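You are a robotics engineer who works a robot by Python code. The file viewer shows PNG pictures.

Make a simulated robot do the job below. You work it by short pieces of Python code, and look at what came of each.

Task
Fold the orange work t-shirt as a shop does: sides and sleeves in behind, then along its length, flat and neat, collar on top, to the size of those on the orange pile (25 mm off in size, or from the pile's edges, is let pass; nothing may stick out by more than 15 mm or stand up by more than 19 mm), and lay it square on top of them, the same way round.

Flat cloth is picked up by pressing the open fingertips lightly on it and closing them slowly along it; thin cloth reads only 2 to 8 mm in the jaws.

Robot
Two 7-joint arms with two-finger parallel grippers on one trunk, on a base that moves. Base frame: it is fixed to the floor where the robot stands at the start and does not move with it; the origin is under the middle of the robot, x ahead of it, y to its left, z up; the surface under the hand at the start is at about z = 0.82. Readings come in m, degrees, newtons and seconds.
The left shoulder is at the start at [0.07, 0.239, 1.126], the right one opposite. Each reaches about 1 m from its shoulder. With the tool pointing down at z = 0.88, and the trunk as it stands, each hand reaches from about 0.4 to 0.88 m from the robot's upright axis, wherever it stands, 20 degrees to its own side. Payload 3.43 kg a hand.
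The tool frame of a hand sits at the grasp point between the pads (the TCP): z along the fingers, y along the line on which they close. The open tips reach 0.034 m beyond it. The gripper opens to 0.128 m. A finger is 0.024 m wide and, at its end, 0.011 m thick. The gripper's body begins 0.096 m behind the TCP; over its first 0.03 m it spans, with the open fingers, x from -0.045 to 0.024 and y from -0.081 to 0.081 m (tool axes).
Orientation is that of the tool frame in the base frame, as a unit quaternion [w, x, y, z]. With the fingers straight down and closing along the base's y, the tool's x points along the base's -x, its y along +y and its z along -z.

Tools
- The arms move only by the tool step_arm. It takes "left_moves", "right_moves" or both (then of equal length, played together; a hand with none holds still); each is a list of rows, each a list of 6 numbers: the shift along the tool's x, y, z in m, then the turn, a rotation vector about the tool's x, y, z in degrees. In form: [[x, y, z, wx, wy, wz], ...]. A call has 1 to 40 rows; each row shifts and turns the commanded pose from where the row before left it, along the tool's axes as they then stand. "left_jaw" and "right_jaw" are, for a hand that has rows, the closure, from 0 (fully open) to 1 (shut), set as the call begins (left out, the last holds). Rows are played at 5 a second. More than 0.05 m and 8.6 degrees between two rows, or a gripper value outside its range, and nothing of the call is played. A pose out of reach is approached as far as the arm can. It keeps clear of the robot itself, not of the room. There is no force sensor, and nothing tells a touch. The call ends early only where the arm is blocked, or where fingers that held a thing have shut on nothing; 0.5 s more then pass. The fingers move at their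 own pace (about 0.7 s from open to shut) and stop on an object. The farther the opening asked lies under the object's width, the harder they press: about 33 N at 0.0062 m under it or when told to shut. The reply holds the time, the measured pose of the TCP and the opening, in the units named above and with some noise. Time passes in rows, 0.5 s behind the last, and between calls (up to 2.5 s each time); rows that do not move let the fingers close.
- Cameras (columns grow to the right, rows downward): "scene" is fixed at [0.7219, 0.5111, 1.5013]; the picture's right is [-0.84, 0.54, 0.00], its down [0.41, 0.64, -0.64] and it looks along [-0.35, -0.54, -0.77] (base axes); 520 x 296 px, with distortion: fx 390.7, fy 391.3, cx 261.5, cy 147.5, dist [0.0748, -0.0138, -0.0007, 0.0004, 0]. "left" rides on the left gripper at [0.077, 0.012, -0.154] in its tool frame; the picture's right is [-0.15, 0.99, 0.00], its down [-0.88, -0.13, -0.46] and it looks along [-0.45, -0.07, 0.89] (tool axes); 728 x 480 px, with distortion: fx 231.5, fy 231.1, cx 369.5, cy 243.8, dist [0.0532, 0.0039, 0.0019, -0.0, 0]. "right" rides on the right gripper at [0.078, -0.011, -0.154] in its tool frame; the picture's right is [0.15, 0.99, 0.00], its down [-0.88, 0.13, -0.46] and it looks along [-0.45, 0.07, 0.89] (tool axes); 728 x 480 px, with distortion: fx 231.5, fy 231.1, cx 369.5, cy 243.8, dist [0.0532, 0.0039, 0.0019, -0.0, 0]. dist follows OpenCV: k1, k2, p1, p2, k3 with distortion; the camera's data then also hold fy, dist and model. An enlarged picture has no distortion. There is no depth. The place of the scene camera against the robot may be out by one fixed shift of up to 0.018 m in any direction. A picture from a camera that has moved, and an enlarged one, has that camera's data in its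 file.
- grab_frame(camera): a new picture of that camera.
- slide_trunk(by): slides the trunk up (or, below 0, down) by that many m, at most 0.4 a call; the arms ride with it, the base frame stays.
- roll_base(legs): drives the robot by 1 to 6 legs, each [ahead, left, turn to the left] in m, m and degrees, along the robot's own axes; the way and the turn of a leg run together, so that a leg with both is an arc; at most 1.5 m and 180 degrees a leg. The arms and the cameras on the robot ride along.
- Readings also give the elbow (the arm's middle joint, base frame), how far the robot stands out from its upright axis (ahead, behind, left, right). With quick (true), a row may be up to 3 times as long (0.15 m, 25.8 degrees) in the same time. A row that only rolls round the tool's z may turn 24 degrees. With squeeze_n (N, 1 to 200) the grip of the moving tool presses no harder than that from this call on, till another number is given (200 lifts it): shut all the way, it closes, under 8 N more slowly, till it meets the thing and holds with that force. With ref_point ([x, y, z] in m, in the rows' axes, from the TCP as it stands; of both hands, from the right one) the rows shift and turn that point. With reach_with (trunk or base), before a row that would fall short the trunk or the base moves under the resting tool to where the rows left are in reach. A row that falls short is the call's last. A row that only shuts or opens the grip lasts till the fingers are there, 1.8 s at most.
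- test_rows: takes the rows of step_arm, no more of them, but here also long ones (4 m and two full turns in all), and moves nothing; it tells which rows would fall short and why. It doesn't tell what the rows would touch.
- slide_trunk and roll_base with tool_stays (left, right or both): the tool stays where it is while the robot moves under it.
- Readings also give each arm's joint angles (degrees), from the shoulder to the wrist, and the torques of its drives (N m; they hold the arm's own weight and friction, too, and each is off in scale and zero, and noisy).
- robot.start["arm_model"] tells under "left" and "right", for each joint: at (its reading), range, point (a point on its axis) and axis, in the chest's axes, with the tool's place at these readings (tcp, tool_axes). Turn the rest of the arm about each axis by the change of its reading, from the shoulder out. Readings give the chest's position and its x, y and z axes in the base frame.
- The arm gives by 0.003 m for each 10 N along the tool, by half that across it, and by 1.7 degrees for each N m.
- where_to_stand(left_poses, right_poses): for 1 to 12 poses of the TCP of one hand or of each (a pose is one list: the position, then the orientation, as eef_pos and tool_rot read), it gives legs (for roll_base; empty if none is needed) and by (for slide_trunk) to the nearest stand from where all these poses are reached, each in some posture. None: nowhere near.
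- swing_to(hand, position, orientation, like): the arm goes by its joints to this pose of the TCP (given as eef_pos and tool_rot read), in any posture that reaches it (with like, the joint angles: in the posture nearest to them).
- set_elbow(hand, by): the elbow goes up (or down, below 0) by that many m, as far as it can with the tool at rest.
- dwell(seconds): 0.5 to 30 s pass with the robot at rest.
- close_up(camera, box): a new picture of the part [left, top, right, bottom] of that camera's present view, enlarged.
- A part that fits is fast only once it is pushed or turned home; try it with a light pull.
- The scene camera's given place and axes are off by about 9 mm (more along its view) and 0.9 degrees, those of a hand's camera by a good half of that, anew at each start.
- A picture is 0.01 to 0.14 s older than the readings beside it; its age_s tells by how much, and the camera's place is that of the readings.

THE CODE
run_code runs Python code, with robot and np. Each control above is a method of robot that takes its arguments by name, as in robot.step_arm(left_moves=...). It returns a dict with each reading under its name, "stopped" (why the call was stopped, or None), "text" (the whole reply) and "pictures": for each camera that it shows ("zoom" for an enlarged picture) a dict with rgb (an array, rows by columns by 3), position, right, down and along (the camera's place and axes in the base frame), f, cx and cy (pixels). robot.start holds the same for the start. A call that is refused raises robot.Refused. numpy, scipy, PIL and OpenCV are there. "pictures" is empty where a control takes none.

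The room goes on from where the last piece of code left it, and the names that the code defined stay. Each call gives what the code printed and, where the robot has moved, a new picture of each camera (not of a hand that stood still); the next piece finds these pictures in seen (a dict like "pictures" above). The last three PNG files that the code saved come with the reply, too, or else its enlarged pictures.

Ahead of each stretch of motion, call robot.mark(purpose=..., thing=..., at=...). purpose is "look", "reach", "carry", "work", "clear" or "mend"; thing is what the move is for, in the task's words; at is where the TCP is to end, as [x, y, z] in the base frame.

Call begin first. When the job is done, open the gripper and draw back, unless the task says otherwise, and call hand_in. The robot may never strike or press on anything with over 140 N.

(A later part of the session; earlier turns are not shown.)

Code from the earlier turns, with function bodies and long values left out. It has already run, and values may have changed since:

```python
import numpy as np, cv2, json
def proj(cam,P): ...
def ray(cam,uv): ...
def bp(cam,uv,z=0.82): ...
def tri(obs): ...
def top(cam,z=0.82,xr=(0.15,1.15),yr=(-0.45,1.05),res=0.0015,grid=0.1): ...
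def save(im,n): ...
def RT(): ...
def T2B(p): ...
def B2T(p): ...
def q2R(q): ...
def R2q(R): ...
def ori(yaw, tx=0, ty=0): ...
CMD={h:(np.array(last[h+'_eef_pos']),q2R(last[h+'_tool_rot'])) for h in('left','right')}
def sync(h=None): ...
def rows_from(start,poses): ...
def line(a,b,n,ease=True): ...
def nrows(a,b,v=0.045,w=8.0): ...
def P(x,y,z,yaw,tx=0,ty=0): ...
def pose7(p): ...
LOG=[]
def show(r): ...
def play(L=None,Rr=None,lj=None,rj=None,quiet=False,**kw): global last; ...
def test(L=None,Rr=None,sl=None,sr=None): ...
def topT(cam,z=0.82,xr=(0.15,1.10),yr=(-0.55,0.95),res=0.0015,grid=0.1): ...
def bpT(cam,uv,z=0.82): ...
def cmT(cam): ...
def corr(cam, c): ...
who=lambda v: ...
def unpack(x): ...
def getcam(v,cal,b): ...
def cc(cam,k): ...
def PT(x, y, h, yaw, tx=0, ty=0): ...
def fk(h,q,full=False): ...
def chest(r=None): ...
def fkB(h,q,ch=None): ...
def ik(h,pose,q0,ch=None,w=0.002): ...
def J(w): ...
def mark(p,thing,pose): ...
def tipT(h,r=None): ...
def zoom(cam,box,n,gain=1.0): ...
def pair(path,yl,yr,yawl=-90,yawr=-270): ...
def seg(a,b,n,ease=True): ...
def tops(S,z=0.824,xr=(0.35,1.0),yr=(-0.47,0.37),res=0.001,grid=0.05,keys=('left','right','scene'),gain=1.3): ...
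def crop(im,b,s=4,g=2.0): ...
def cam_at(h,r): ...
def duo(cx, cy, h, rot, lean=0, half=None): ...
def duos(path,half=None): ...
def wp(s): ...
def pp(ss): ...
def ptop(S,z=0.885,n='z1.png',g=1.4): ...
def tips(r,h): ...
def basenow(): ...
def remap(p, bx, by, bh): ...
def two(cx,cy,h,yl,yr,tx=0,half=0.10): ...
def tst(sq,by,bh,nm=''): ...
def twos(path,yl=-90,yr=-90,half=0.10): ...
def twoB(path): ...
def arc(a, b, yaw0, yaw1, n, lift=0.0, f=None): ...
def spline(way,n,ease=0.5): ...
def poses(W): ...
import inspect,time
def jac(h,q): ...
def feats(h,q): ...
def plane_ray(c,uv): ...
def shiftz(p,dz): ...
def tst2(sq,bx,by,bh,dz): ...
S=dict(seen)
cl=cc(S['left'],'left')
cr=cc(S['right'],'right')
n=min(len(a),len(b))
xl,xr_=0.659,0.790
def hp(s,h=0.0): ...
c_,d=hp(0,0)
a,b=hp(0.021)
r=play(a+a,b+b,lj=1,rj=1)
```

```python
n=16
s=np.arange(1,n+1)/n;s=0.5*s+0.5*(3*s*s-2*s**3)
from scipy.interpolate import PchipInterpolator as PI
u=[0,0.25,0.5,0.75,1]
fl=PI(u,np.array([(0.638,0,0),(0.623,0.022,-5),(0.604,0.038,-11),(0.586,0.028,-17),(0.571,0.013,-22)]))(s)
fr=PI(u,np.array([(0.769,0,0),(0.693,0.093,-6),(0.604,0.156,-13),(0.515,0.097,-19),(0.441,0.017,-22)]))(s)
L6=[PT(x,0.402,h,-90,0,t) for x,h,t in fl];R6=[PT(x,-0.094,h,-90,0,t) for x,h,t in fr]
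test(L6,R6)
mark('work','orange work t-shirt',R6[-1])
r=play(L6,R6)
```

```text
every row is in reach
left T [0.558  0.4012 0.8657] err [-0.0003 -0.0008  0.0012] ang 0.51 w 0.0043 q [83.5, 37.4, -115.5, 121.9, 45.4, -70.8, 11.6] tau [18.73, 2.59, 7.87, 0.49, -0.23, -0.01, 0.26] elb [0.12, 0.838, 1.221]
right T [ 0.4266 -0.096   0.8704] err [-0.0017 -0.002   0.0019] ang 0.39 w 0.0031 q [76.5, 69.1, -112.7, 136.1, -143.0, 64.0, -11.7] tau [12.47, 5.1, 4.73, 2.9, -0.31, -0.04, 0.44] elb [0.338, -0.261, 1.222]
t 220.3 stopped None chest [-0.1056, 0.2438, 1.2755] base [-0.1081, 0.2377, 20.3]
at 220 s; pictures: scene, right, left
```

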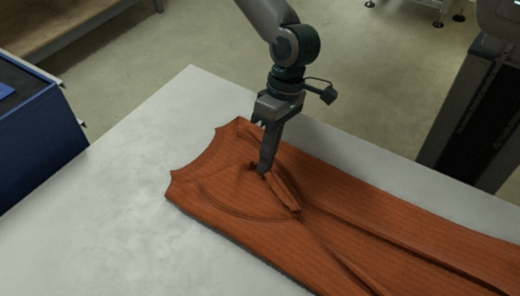

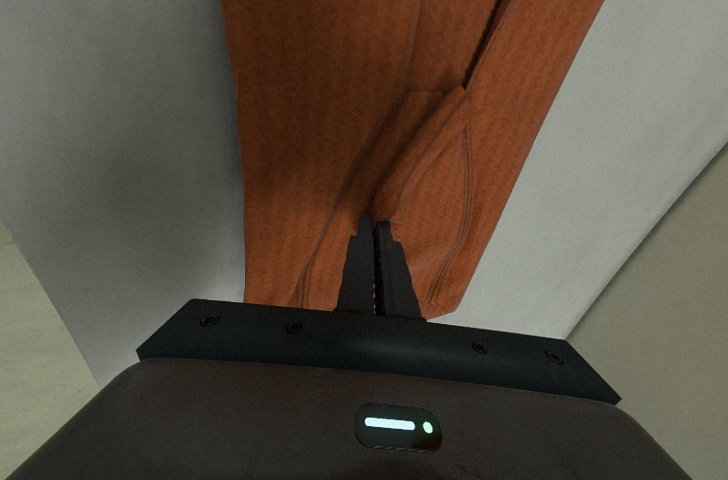

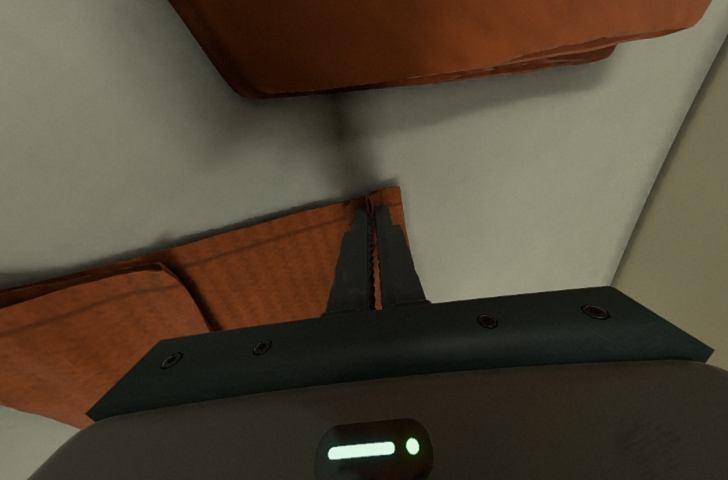

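```python
S=dict(seen)
a=np.clip(top(cc(S['left'],'left'),0.825,(0.27,0.70),(0.15,0.47),0.0007,0.05)*1.7,0,255).astype(np.uint8)
b=np.clip(top(cc(S['right'],'right'),0.825,(0.27,0.70),(-0.32,0.15),0.0007,0.05)*1.7,0,255).astype(np.uint8)
save(np.hstack([a,b]),'z1.png')
save(np.clip(top(cc(S['scene'],'scene'),0.825,(0.27,0.70),(-0.33,0.42),0.0007,0.05)*1.4,0,255).astype(np.uint8),'top_scene.png')
z=zoom('left',[320,150,450,260],'z2.png',2.2)
```

```text
at 220 s; pictures: z1.png, top_scene.png, z2.png
```

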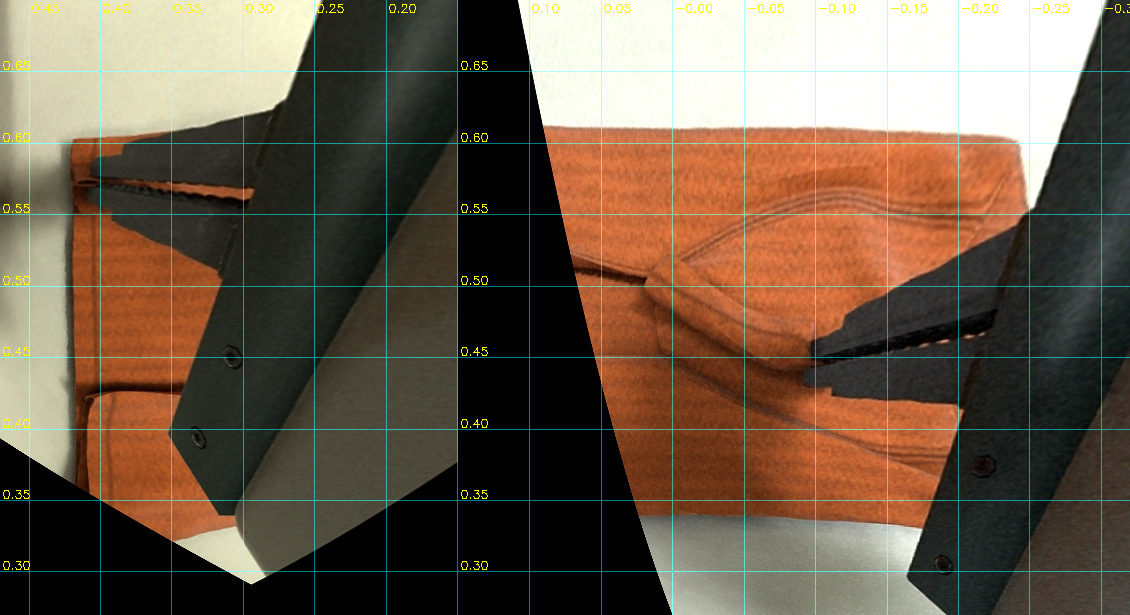

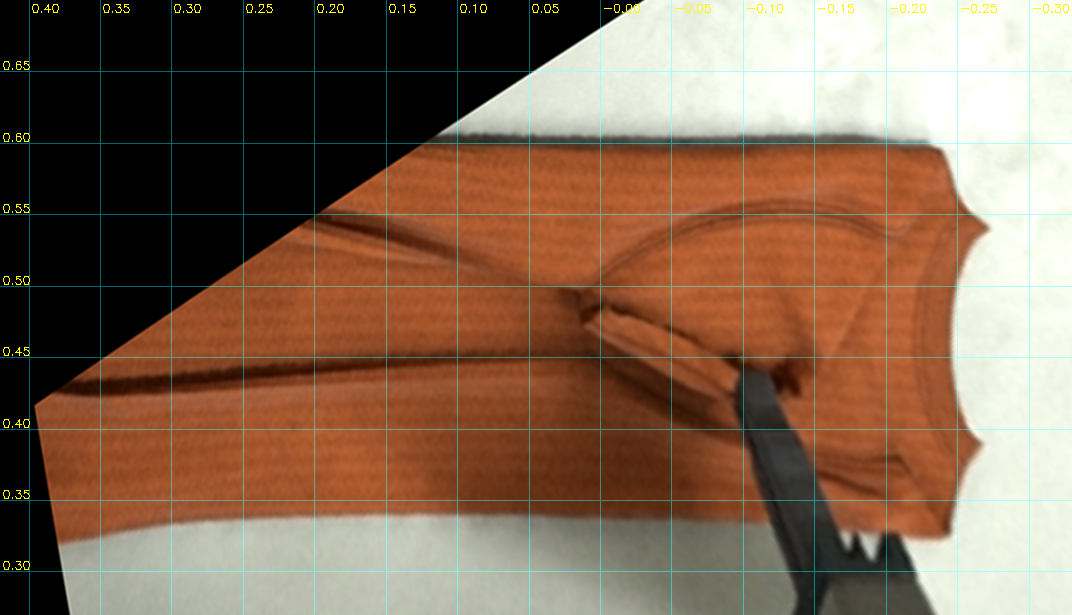

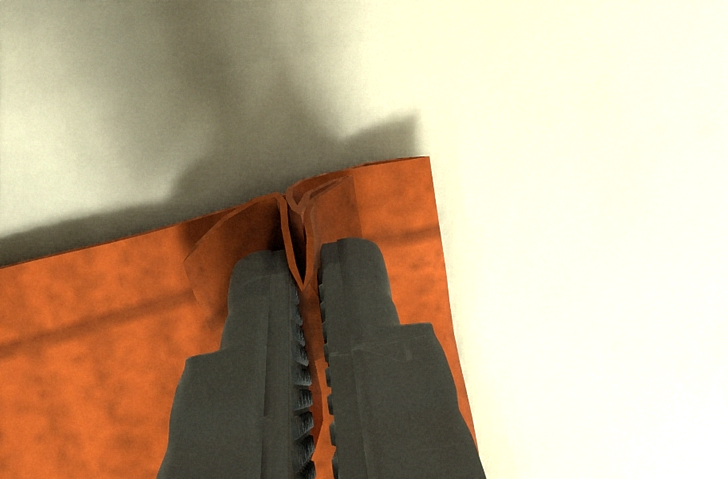

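```python
ln=[-17,-11,-5,0,3,3,2]
L7=[PT(x,0.402,h,-90,0,t) for x,h,t in zip([0.558,0.543,0.528,0.513,0.500,0.495,0.497],[0.013,0.011,0.010,0.010,0.011,0.03,0.065],ln)]
R7=[PT(x,-0.094,h,-90,0,t) for x,h,t in zip([0.428,0.412,0.396,0.380,0.366,0.361,0.365],[0.017,0.015,0.014,0.014,0.015,0.034,0.068],ln)]
L8=poses(spline([(0.497,0.402,0.065,-90,0,2),(0.505,0.39,0.12,-95,0,0),(0.52,0.36,0.17,-105,0,0)],5))
R8=poses(spline([(0.365,-0.094,0.068,-90,0,2),(0.385,-0.085,0.13,-95,0,0),(0.42,-0.05,0.19,-105,0,0)],5))
test(L7+L8,R7+R8)
mark('clear','orange work t-shirt',R8[-1])
r=play(L7+L8,R7+R8,lj=J(0.034),rj=J(0.034))
```

```text
every row is in reach
left T [0.5189 0.3597 1.0245] err [-0.0011 -0.0003  0.0005] ang 0.39 w 0.0343 q [100.5, 33.9, -105.7, 118.9, 93.0, -77.0, -18.0] tau [20.7, -1.41, 9.64, -2.7, 0.25, -0.01, 0.21] elb [0.143, 0.82, 1.335]
right T [ 0.4188 -0.052   1.0457] err [-0.0012 -0.002   0.0017] ang 0.39 w 0.0343 q [101.3, 60.9, -102.4, 134.0, -87.8, 84.6, -6.6] tau [16.9, -3.18, 6.35, -1.34, 0.07, -0.11, 0.43] elb [0.384, -0.211, 1.315]
t 223.5 stopped None chest [-0.1052, 0.2439, 1.2756] base [-0.1081, 0.2377, 20.3]
at 223 s; pictures: scene, right, left
```

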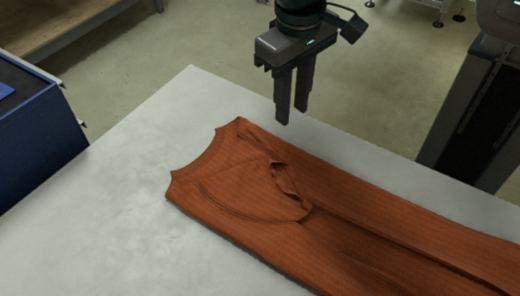

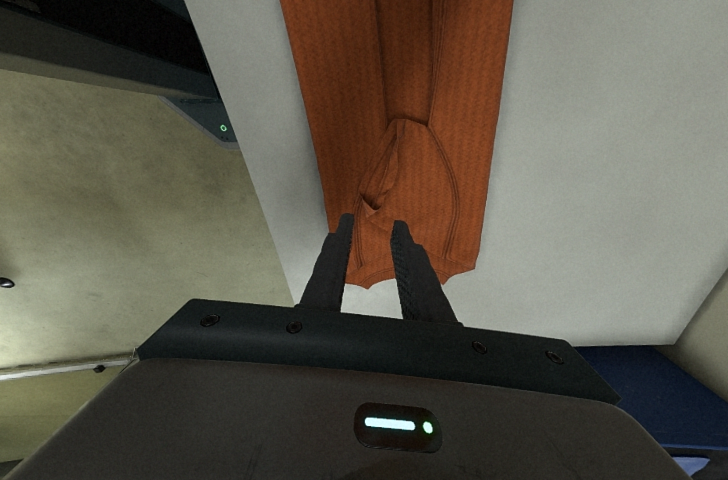

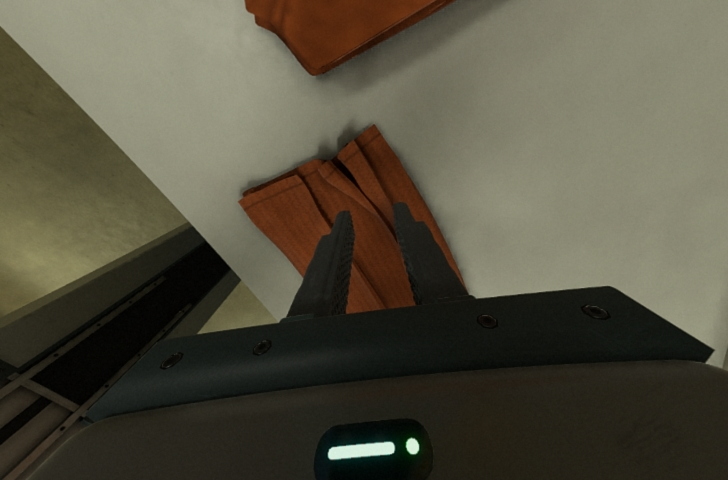

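```python
S=dict(seen);SC=S
a=np.clip(top(cc(S['left'],'left'),0.825,(0.27,0.66),(0.15,0.47),0.0006,0.05)*1.7,0,255).astype(np.uint8)
b=np.clip(top(cc(S['right'],'right'),0.825,(0.27,0.66),(-0.32,0.15),0.0006,0.05)*1.7,0,255).astype(np.uint8)
save(np.hstack([a,b]),'z1.png')
z=zoom('left',[230,110,440,260],'z2.png',2.2)
z=zoom('scene',[220,130,400,250],'z3.png',1.6)
```

```text
at 223 s; pictures: z1.png, z2.png, z3.png
```

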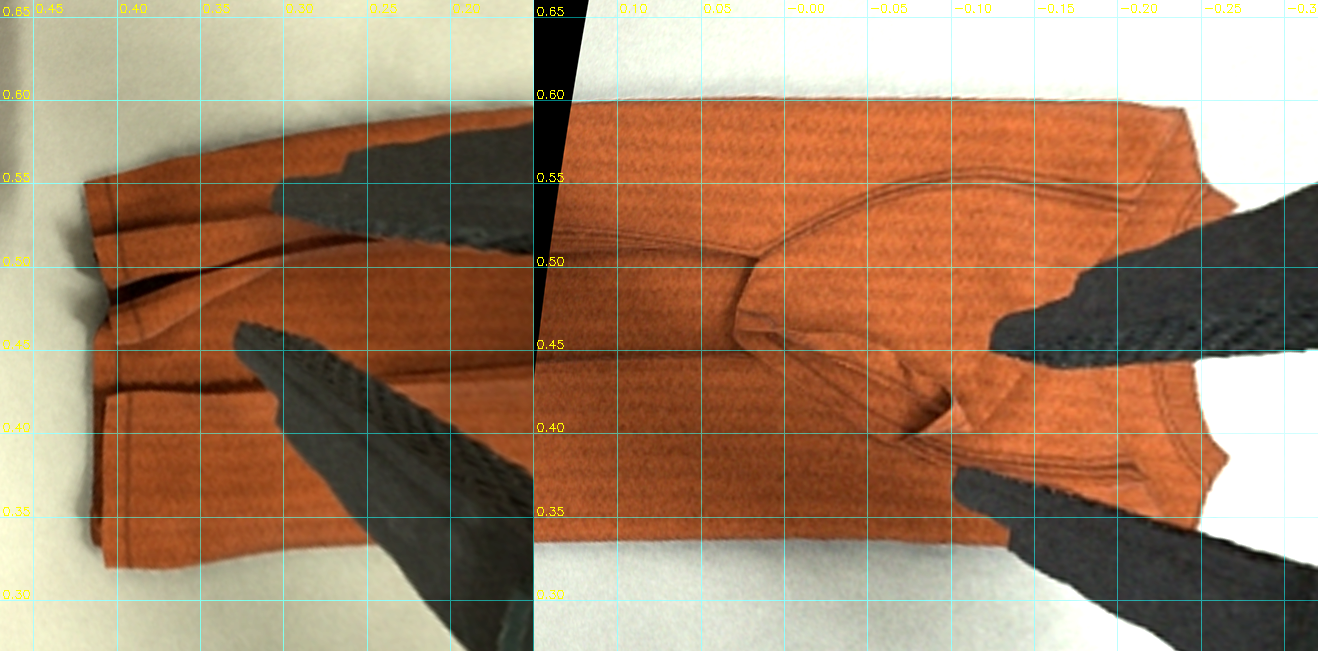

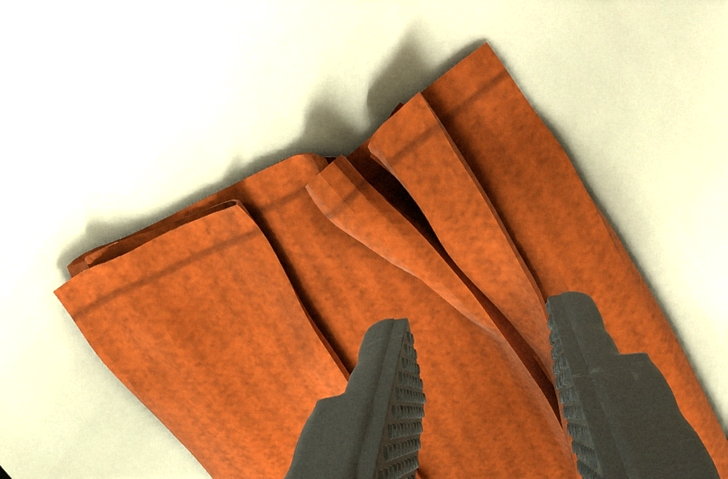

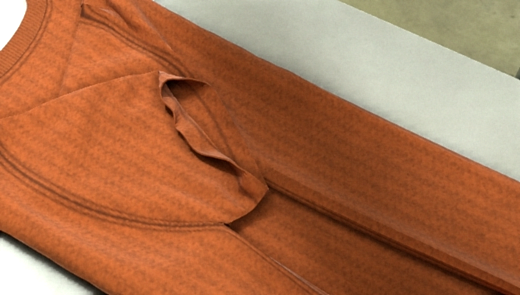

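```python
zr=zoom('right',[335,110,455,230],'z1.png',2.2)
zs=zoom('scene',[250,145,335,230],'z2.png',1.7)
print({k:(v.shape if hasattr(v,'shape') and v.ndim>1 else v) for k,v in zr.items()})
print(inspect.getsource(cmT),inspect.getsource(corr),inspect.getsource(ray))
```

```text
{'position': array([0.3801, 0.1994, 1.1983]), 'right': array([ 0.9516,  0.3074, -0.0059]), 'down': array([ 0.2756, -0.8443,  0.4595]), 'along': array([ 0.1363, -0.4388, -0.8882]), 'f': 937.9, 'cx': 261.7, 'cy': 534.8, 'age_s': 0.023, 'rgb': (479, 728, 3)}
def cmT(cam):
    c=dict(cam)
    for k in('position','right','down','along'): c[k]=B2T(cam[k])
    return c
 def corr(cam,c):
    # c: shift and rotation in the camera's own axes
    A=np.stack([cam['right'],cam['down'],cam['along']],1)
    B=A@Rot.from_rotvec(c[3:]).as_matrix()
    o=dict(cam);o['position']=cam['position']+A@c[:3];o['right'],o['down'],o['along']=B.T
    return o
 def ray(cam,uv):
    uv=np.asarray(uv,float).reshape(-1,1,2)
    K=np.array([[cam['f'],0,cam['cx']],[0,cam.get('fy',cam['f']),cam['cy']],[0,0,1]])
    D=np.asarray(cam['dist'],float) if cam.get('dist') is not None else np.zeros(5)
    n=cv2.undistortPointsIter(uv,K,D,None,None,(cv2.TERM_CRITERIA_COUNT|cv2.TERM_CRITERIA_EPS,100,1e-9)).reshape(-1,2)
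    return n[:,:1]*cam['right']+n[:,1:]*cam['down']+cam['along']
at 223 s; pictures: z1.png, z2.png
```

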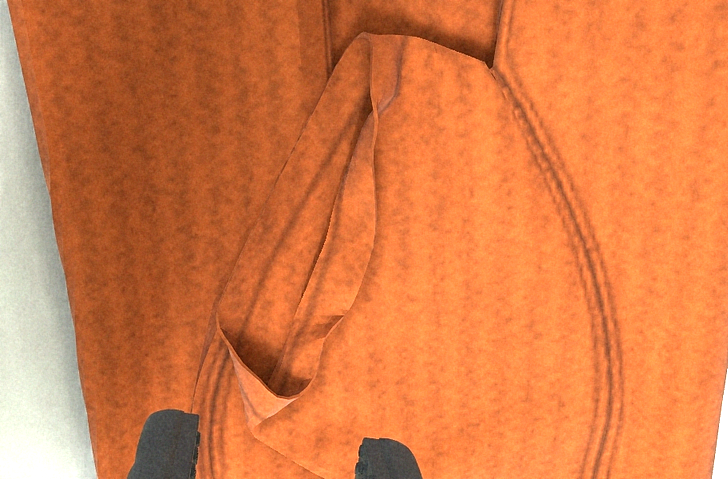

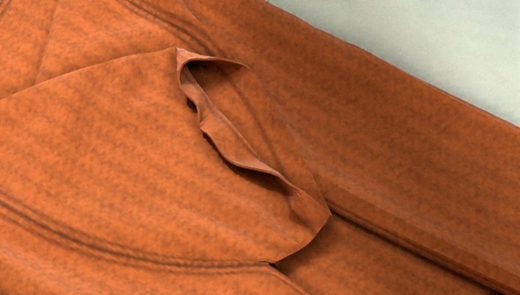

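```python
cr=cc(zr,'right');cs=cc(zs,'scene')
for a,b in[((298,397),(177,49)),((219,325),(248,67)),((375,245),(235,163)),((330,335),(200,128)),((364,34),(330,213)),((490,67),(268,262))]:
    p,e=tri([(cr,[a]),(cs,[b])]);print(np.round(p,4),np.round(e,4))
```

```text
[ 0.4248 -0.0915  0.8624] [0.0026 0.0026]
[ 0.3962 -0.0622  0.8382] [0.002 0.002]
[ 0.4586 -0.0369  0.8336] [0.0046 0.0046]
[ 0.4395 -0.0727  0.8199] [0.0052 0.0052]
[0.4594 0.0305 0.8353] [0.0004 0.0004]
[0.5035 0.0153 0.8309] [0.0006 0.0006]
at 223 s; pictures: none, as the robot has not moved
```

```python
d=np.array([-0.834,0.552]);yawR=-123.5;leanR=2.5
def smR(w,dh=0.0):
    back=np.array([0.437,-0.065])-0.064*d   # inner face of the pinning finger
    c=back+d*w/2
    return PT(c[0],c[1],0.005+dh+(w/2+0.005)*np.sin(np.radians(leanR)),yawR,leanR*d[1],-leanR*d[0])
def smL(w,dh=0.0): return PT(0.538,0.398,0.002+dh+(w/2+0.005)*np.sin(np.radians(3.5)),-90,0,3.5)
p=smR(0.034);print('tool z in T',np.round(B2T(p[1].apply([0,0,1])),3),'tool y',np.round(B2T(p[1].apply([0,1,0])),3))
La=line(CMD['left'],smL(0,0.04),6);Ra=line(CMD['right'],smR(0.034,0.045),6)
Lb=line(La[-1],smL(0,0.014),2,False);Rb=line(Ra[-1],smR(0.034,0.02),2,False)
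test(La+Lb+[smL(0),smL(0.088)],Ra+Rb+[smR(0.034),smR(0.098)])
mark('mend','orange work t-shirt',smR(0.034))
r=play(La+Lb,Ra+Rb,lj=1)
```

```text
tool z in T [-0.036  0.024 -0.999] tool y [ 0.833 -0.551 -0.044]
every row is in reach
left T [0.5398 0.3972 0.8704] err [-0.0003 -0.0008  0.0002] ang 0.33 w 0.0 q [86.9, 35.2, -112.7, 108.9, 82.7, -68.2, -11.4] tau [20.28, 0.76, 9.49, -0.19, 0.2, 0.06, 0.18] elb [0.137, 0.828, 1.241]
right T [ 0.4764 -0.0936  0.881 ] err [-0.0011 -0.0019  0.0011] ang 0.63 w 0.0343 q [85.9, 58.2, -110.4, 115.4, -100.1, 69.7, -1.8] tau [18.69, 1.63, 6.52, 1.21, 0.05, -0.11, 0.44] elb [0.396, -0.195, 1.244]
t 225.6 stopped None chest [-0.1048, 0.2442, 1.2727] base [-0.1081, 0.2377, 20.3]
at 226 s; pictures: scene, right, left
```

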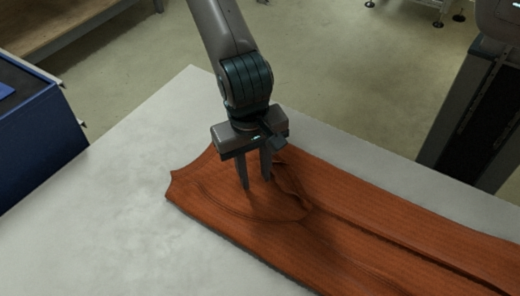

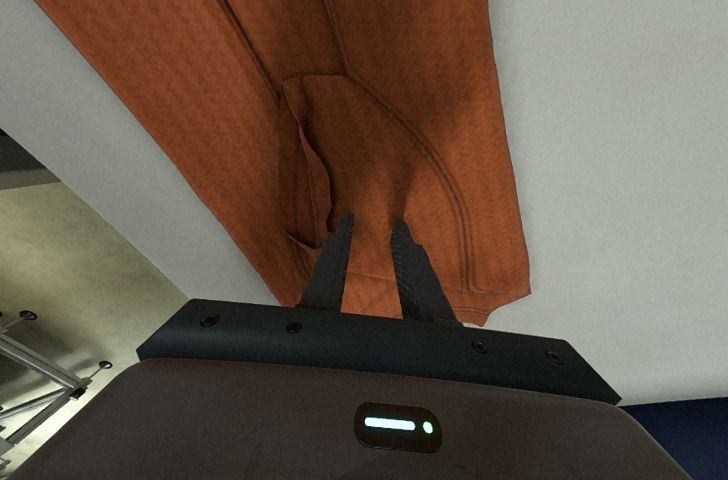

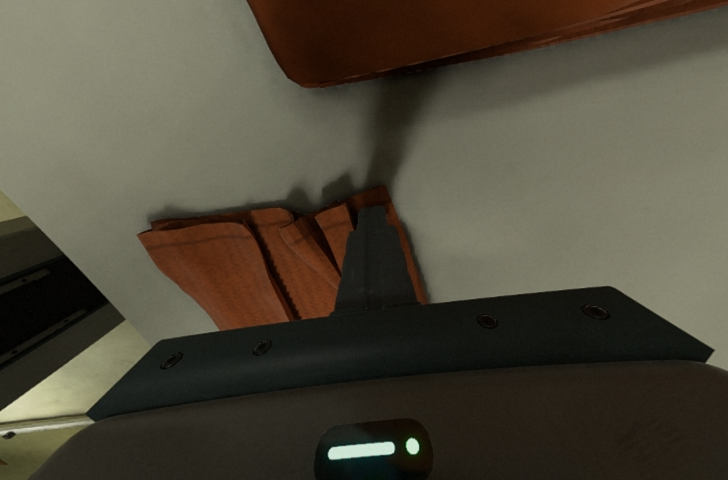

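```python
def smL(w,dh=0.0): return PT(0.540,0.398,0.002+dh+(w/2+0.005)*np.sin(np.radians(3.5)),-90,0,3.5)
r=play([smL(0,0.005),smL(0)],[smR(0.034,0.007),smR(0.034)],quiet=True);print(tips(r,'left'),tips(r,'right'))
for wl_,wr_ in zip((0.022,0.044,0.066,0.088),(0.05,0.066,0.082,0.098)):
    r=play([smL(wl_)],[smR(wr_)],lj=J(wl_),rj=J(wr_),quiet=True);print(np.round(tips(r,'left'),4),np.round(tips(r,'right'),4))
```

```text
[0.53905788 0.39656257 0.82366867] [ 0.4746186  -0.09320059  0.82823704]
[0.5393 0.3969 0.8232] [ 0.4689 -0.0889  0.8282]
[0.5394 0.397  0.8236] [ 0.4615 -0.0845  0.8288]
[0.5395 0.3973 0.825 ] [ 0.4553 -0.0801  0.829 ]
[0.539  0.397  0.8253] [ 0.4487 -0.0761  0.8294]
at 231 s; pictures: scene, right, left
```

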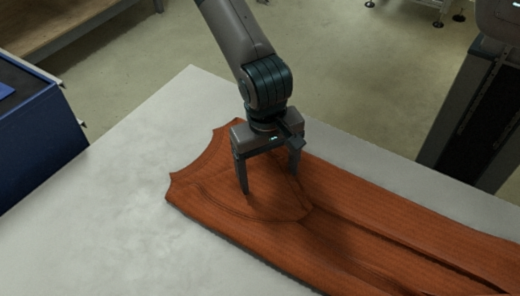

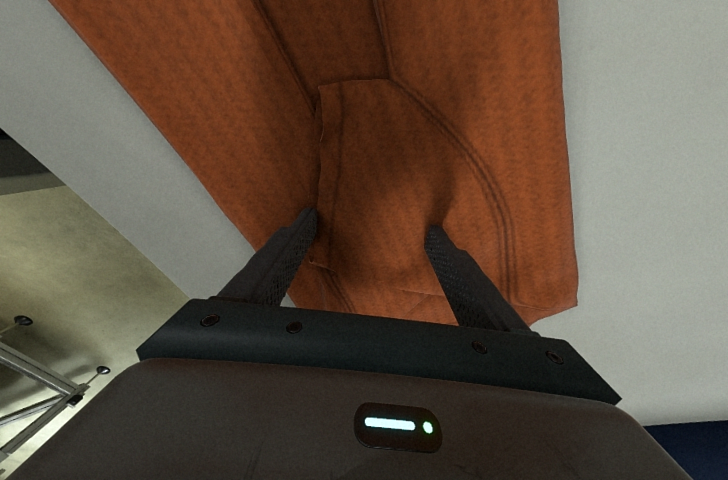

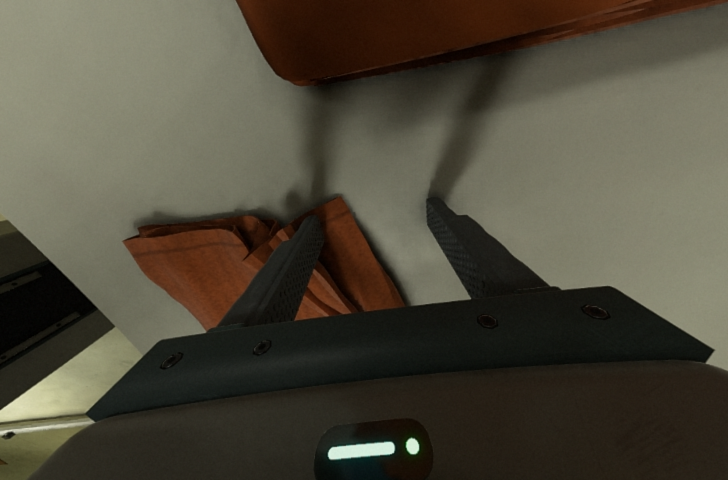

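```python
S=dict(seen)
z=zoom('left',[190,170,420,330],'z2.png',2.2)
save(np.clip(top(cc(S['left'],'left'),0.825,(0.27,0.66),(0.2,0.47),0.0005,0.05)*1.7,0,255).astype(np.uint8),'z1.png')
save(np.clip(top(cc(S['scene'],'scene'),0.825,(0.27,0.70),(-0.33,0.42),0.0007,0.05)*1.4,0,255).astype(np.uint8),'top_scene.png')
```

```text
at 231 s; pictures: z2.png, z1.png, top_scene.png
```

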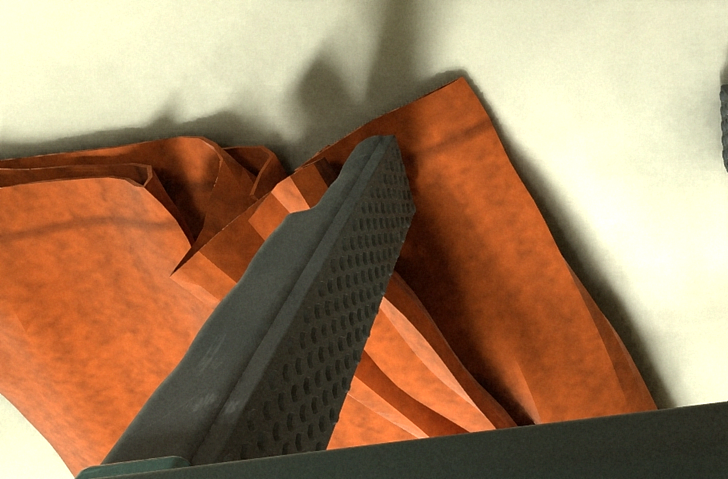

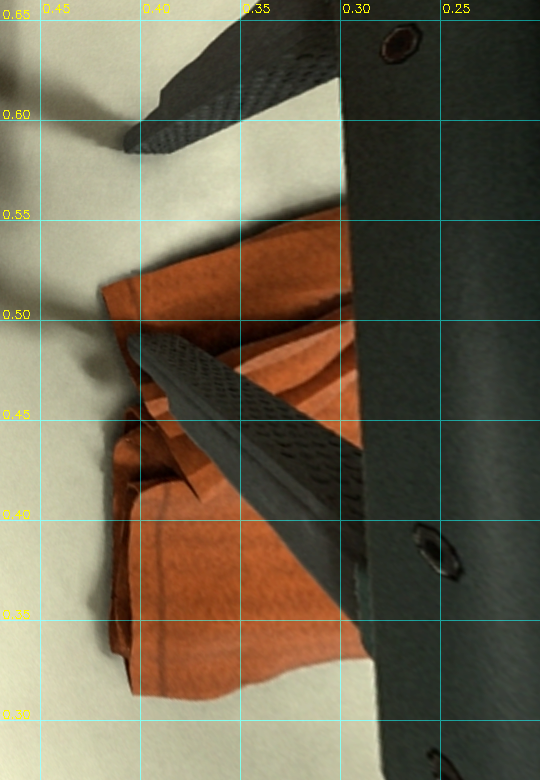

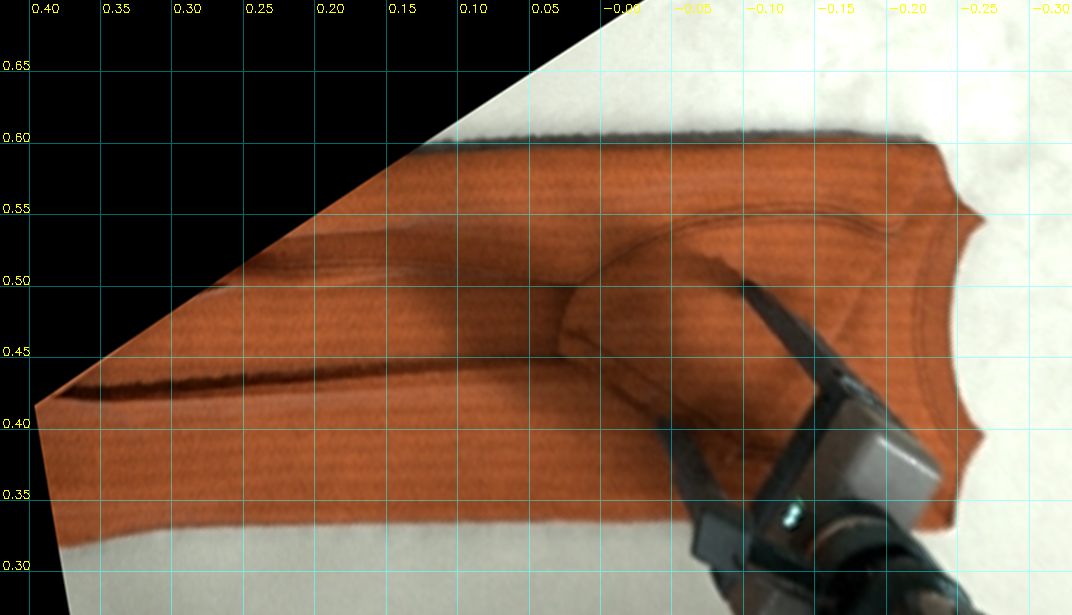

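```python
Ld=[PT(0.540,0.398,0.0035,-90,0,-2)]+poses(seg((0.540,0.398,0.0035,-90,0,-2),(0.626,0.401,0.0035,-90,0,-2),8))
Rd=[smR(0.098,0.012),smR(0.098,0.04)];Rd+=line(Rd[-1],PT(0.41,0.03,0.13,-160),7)
test(Ld,Rd)
mark('mend','orange work t-shirt',Ld[-1])
r=play(Ld,Rd)
```

```text
every row is in reach
left T [0.6243 0.4002 0.8596] err [-0.0005 -0.0008  0.0021] ang 0.68 w 0.0881 q [85.4, 32.2, -111.7, 95.5, 81.6, -65.4, -20.4] tau [20.85, 0.58, 8.07, -2.17, -0.21, 0.28, 0.2] elb [0.154, 0.813, 1.236]
right T [0.4085 0.0277 0.9851] err [-0.0015 -0.0023  0.0011] ang 0.53 w 0.0983 q [91.4, 48.8, -102.9, 136.3, -97.9, 81.5, 64.1] tau [19.66, 0.13, 6.13, 0.36, 0.11, -0.08, 0.45] elb [0.432, -0.131, 1.279]
t 232.9 stopped None chest [-0.1052, 0.2444, 1.2784] base [-0.1081, 0.2377, 20.3]
at 233 s; pictures: scene, right, left
```

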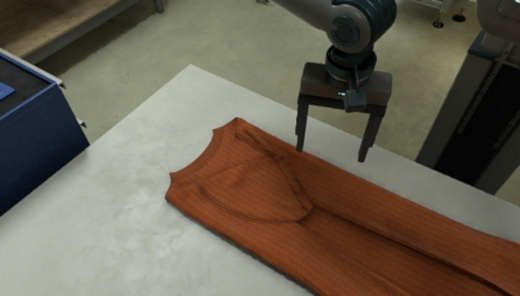

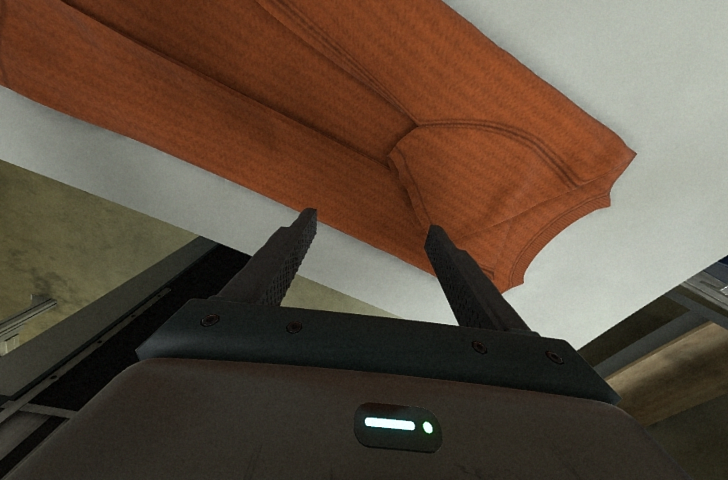

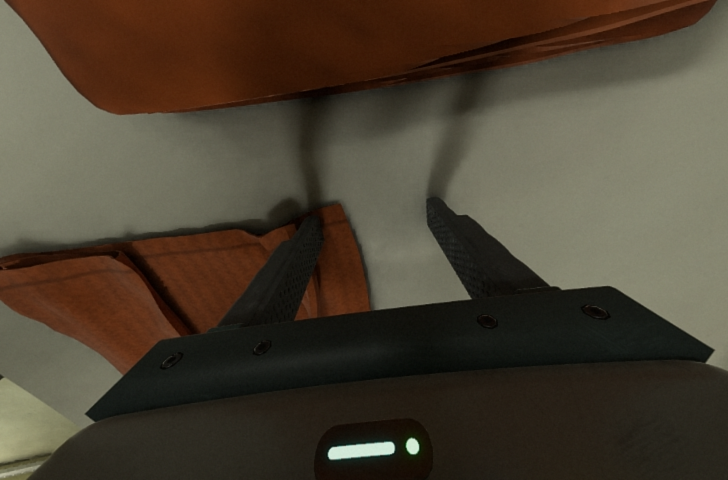

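```python
S=dict(seen)
z=zoom('left',[190,170,420,330],'z2.png',2.2)
save(np.clip(top(cc(S['left'],'left'),0.825,(0.27,0.66),(0.2,0.47),0.0005,0.05)*1.7,0,255).astype(np.uint8),'z1.png')
a=np.clip(top(cc(S['scene'],'scene'),0.825,(0.27,0.68),(-0.33,0.45),0.0008,0.05)*1.4,0,255).astype(np.uint8)
b=np.clip(top(cc(S['right'],'right'),0.825,(0.27,0.68),(-0.33,0.45),0.0008,0.05)*1.4,0,255).astype(np.uint8)
save(np.vstack([a,b]),'top_scene.png')
```

```text
at 233 s; pictures: z2.png, z1.png, top_scene.png
```

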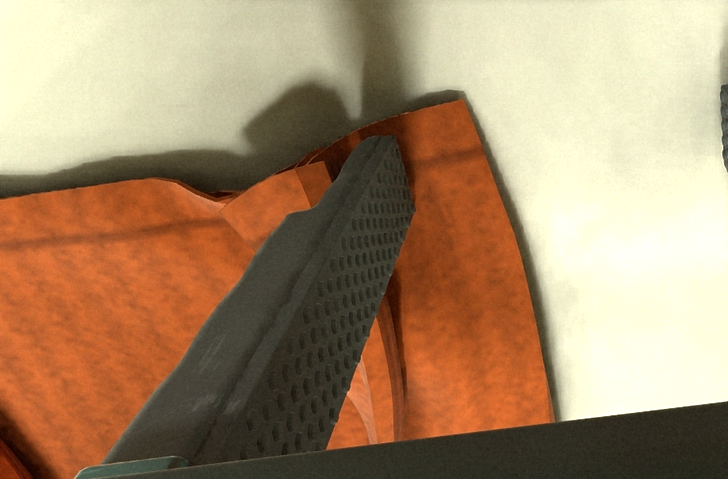

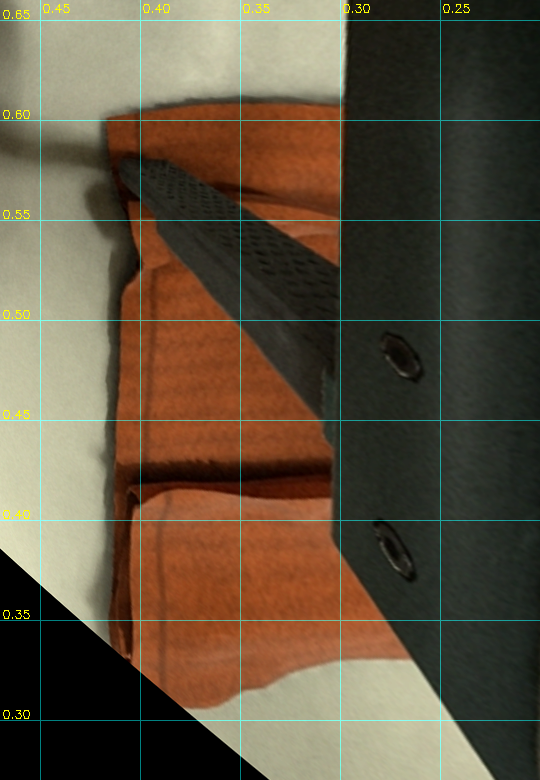

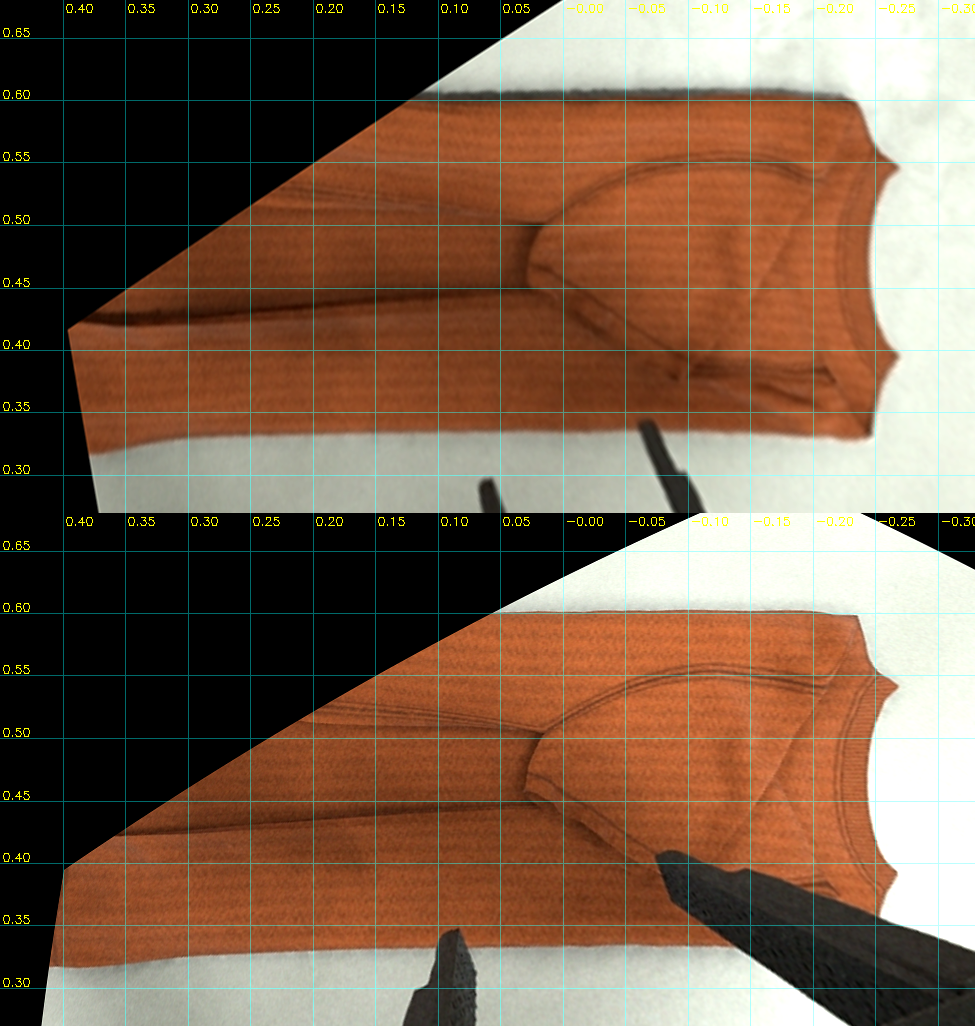

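```python
def smL2(w,lean,dh=0.0):
    # far finger's inner face stays at X'=0.583
    return PT(0.583-w/2,0.393,0.0015+dh+(w/2+0.008)*np.sin(np.radians(lean)),-90,0,lean)
mark('mend','orange work t-shirt',smL2(0,6))
r=play([PT(0.628,0.401,0.012,-90,0,-2),PT(0.628,0.400,0.024,-90,0,0)],quiet=True)
r=play([PT(0.612,0.397,0.026,-90,0,2),PT(0.594,0.394,0.025,-90,0,4),smL2(0,6,0.017),smL2(0,6,0.011)],lj=1)
```

```text
left T [0.586  0.3924 0.8677] err [-0.0006 -0.0006  0.0006] ang 0.42 w 0.0 q [86.2, 31.8, -111.4, 97.3, 89.5, -69.3, -21.3] tau [21.52, 0.18, 9.31, -0.82, 0.33, -0.02, 0.17] elb [0.1559, 0.812, 1.238]
right T [0.4091 0.0277 0.9852] err [-0.0009 -0.0023  0.0012] ang 0.47 w 0.0983 q [91.8, 48.8, -102.6, 136.4, -97.3, 81.7, 64.0] tau [18.69, -0.09, 5.86, 0.59, 0.05, -0.02, 0.41] elb [0.432, -0.132, 1.278]
t 235.2 stopped None chest [-0.1047, 0.2446, 1.2747] base [-0.1081, 0.2377, 20.3]
at 235 s; pictures: scene, left
```

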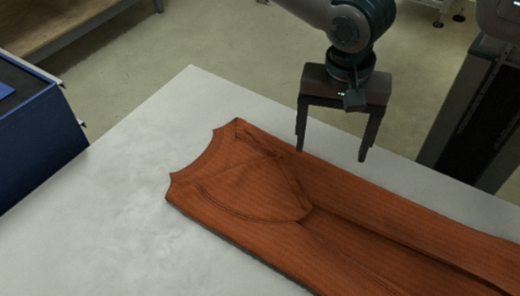

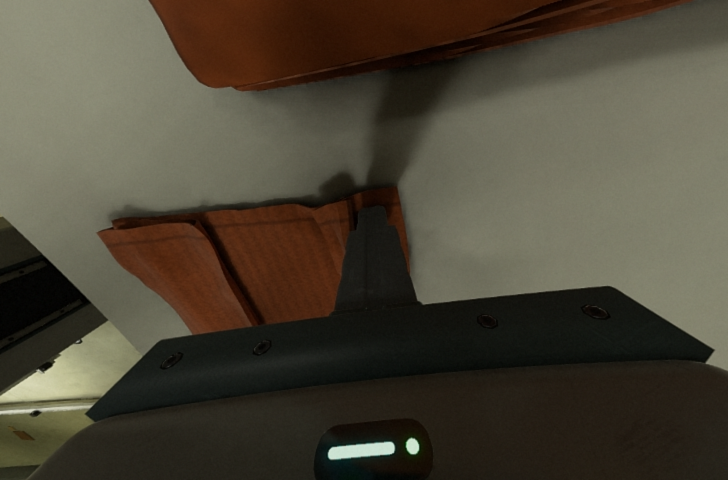

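```python
r=play([smL2(0,6,0.003),smL2(0,6,-0.001)],quiet=True);print(np.round(tips(r,'left'),4))
for w,ln_ in((0.012,6),(0.026,6),(0.044,5),(0.064,4),(0.086,3)):
    r=play([smL2(w,ln_,-0.001)],lj=J(w),quiet=True);print(np.round(tips(r,'left'),4))
```

```text
[0.5825 0.3918 0.8238]
[0.5782 0.3916 0.8244]
[0.5709 0.3919 0.8251]
[0.5606 0.3916 0.8246]
[0.5505 0.3916 0.8243]
[0.5391 0.392  0.8243]
at 241 s; pictures: scene, left
```

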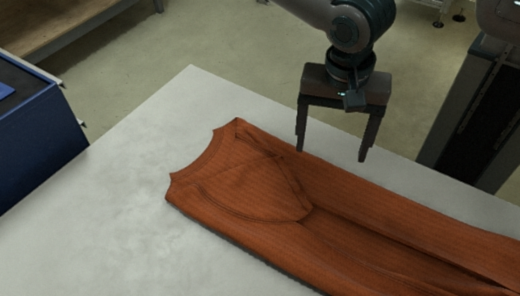

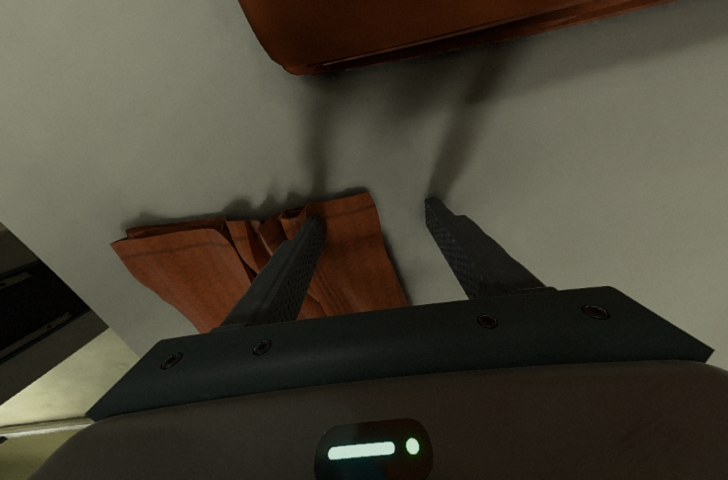

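```python
S=dict(seen)
z=zoom('left',[200,170,400,310],'z2.png',2.2)
save(np.clip(top(cc(S['left'],'left'),0.825,(0.27,0.66),(0.2,0.47),0.0005,0.05)*1.7,0,255).astype(np.uint8),'z1.png')
zr=zoom('right',[0,0,200,130],'z3.png',2.0)
for r_ in LOG[-7:]: print(r_['left_width'],r_['left_joint torques'])
```

```text
0.0 [21.52, 0.18, 9.31, -0.82, 0.33, -0.02, 0.17]
0.0 [20.26, 0.97, 8.19, -1.33, -0.02, 0.12, 0.06]
0.0113 [19.36, 1.59, 7.15, -0.55, 0.46, -0.11, 0.21]
0.0257 [19.01, 1.49, 6.49, -0.46, 0.47, -0.12, 0.23]
0.0437 [19.18, 1.3, 8.11, -0.34, 0.5, -0.07, 0.19]
0.0636 [19.58, 1.6, 8.15, -0.46, 0.44, 0.07, 0.22]
0.0854 [19.48, 1.23, 7.65, -0.2, 0.37, -0.03, 0.11]
at 241 s; pictures: z2.png, z1.png, z3.png
```

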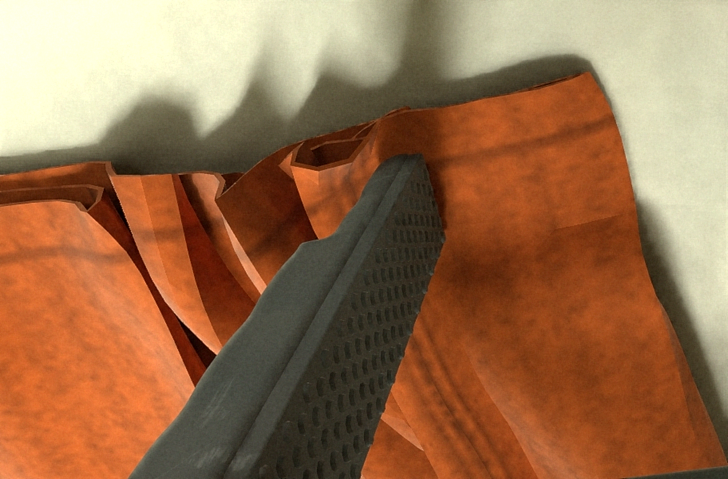

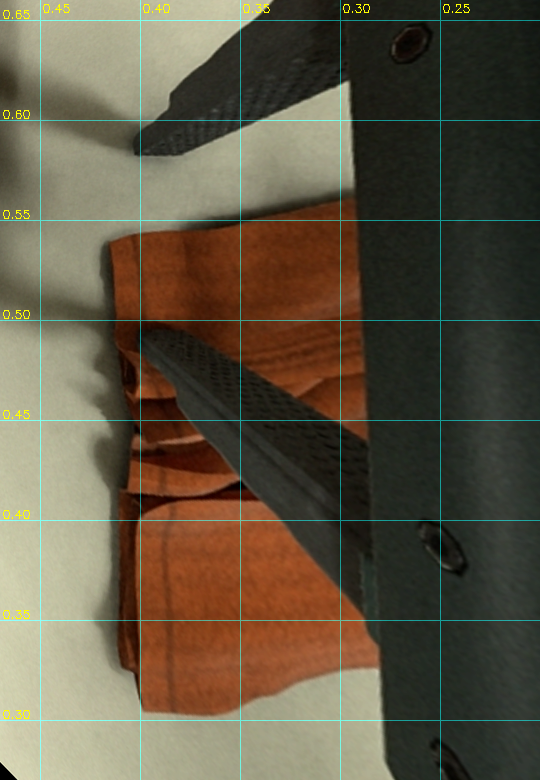

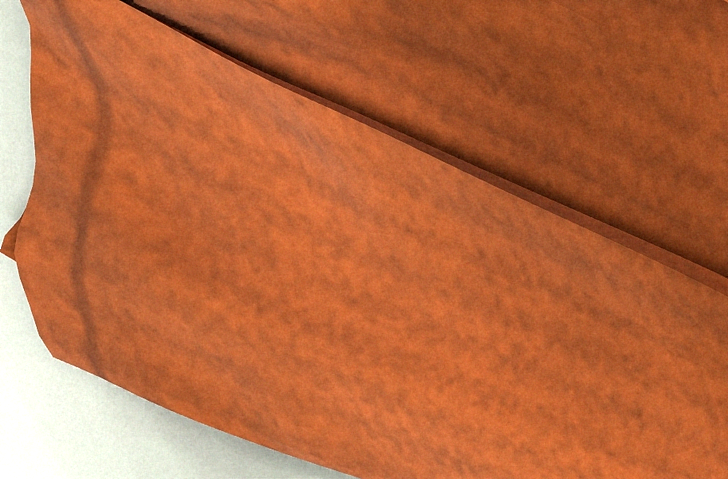

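```python
Ld=[PT(0.540,0.393,0.003,-90,0,-2.5)]+poses(seg((0.540,0.393,0.003,-90,0,-2.5),(0.606,0.397,0.003,-90,0,-2.5),7))
mark('mend','orange work t-shirt',Ld[-1])
r=play(Ld)
```

```text
left T [0.6021 0.3957 0.861 ] err [-0.0024 -0.0013  0.004 ] ang 1.31 w 0.0862 q [86.3, 32.5, -112.9, 99.6, 80.8, -65.5, -16.4] tau [19.01, 0.93, 6.07, -2.54, -0.94, 0.34, 0.12] elb [0.152, 0.815, 1.239]
right T [0.4082 0.0277 0.9855] err [-0.0018 -0.0023  0.0015] ang 0.39 w 0.0983 q [91.7, 48.8, -102.7, 136.3, -97.5, 81.6, 64.0] tau [18.86, -0.1, 5.92, 0.46, 0.08, -0.04, 0.38] elb [0.432, -0.131, 1.278]
t 242.9 stopped None chest [-0.106, 0.2436, 1.2763] base [-0.1081, 0.2377, 20.3]
at 243 s; pictures: scene, left
```

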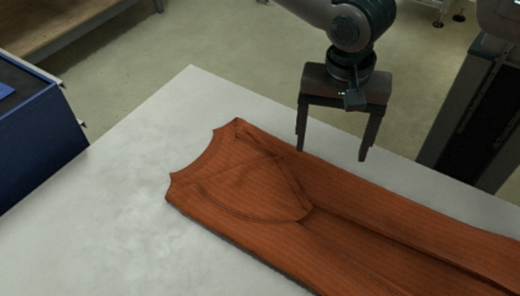

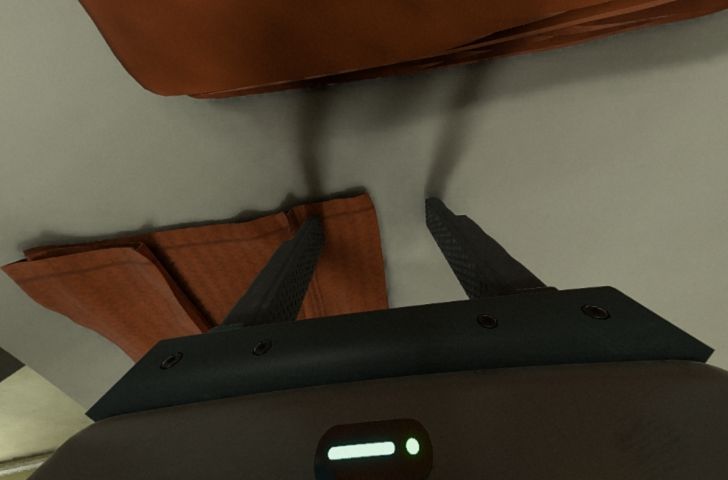

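```python
S=dict(seen)
z=zoom('left',[170,170,400,320],'z2.png',2.2)
save(np.clip(top(cc(S['left'],'left'),0.825,(0.27,0.66),(0.2,0.47),0.0005,0.05)*1.7,0,255).astype(np.uint8),'z1.png')
a=np.clip(top(cc(S['scene'],'scene'),0.825,(0.27,0.68),(-0.33,0.45),0.0008,0.05)*1.4,0,255).astype(np.uint8);save(a,'z3.png')
```

```text
at 243 s; pictures: z2.png, z1.png, z3.png
```

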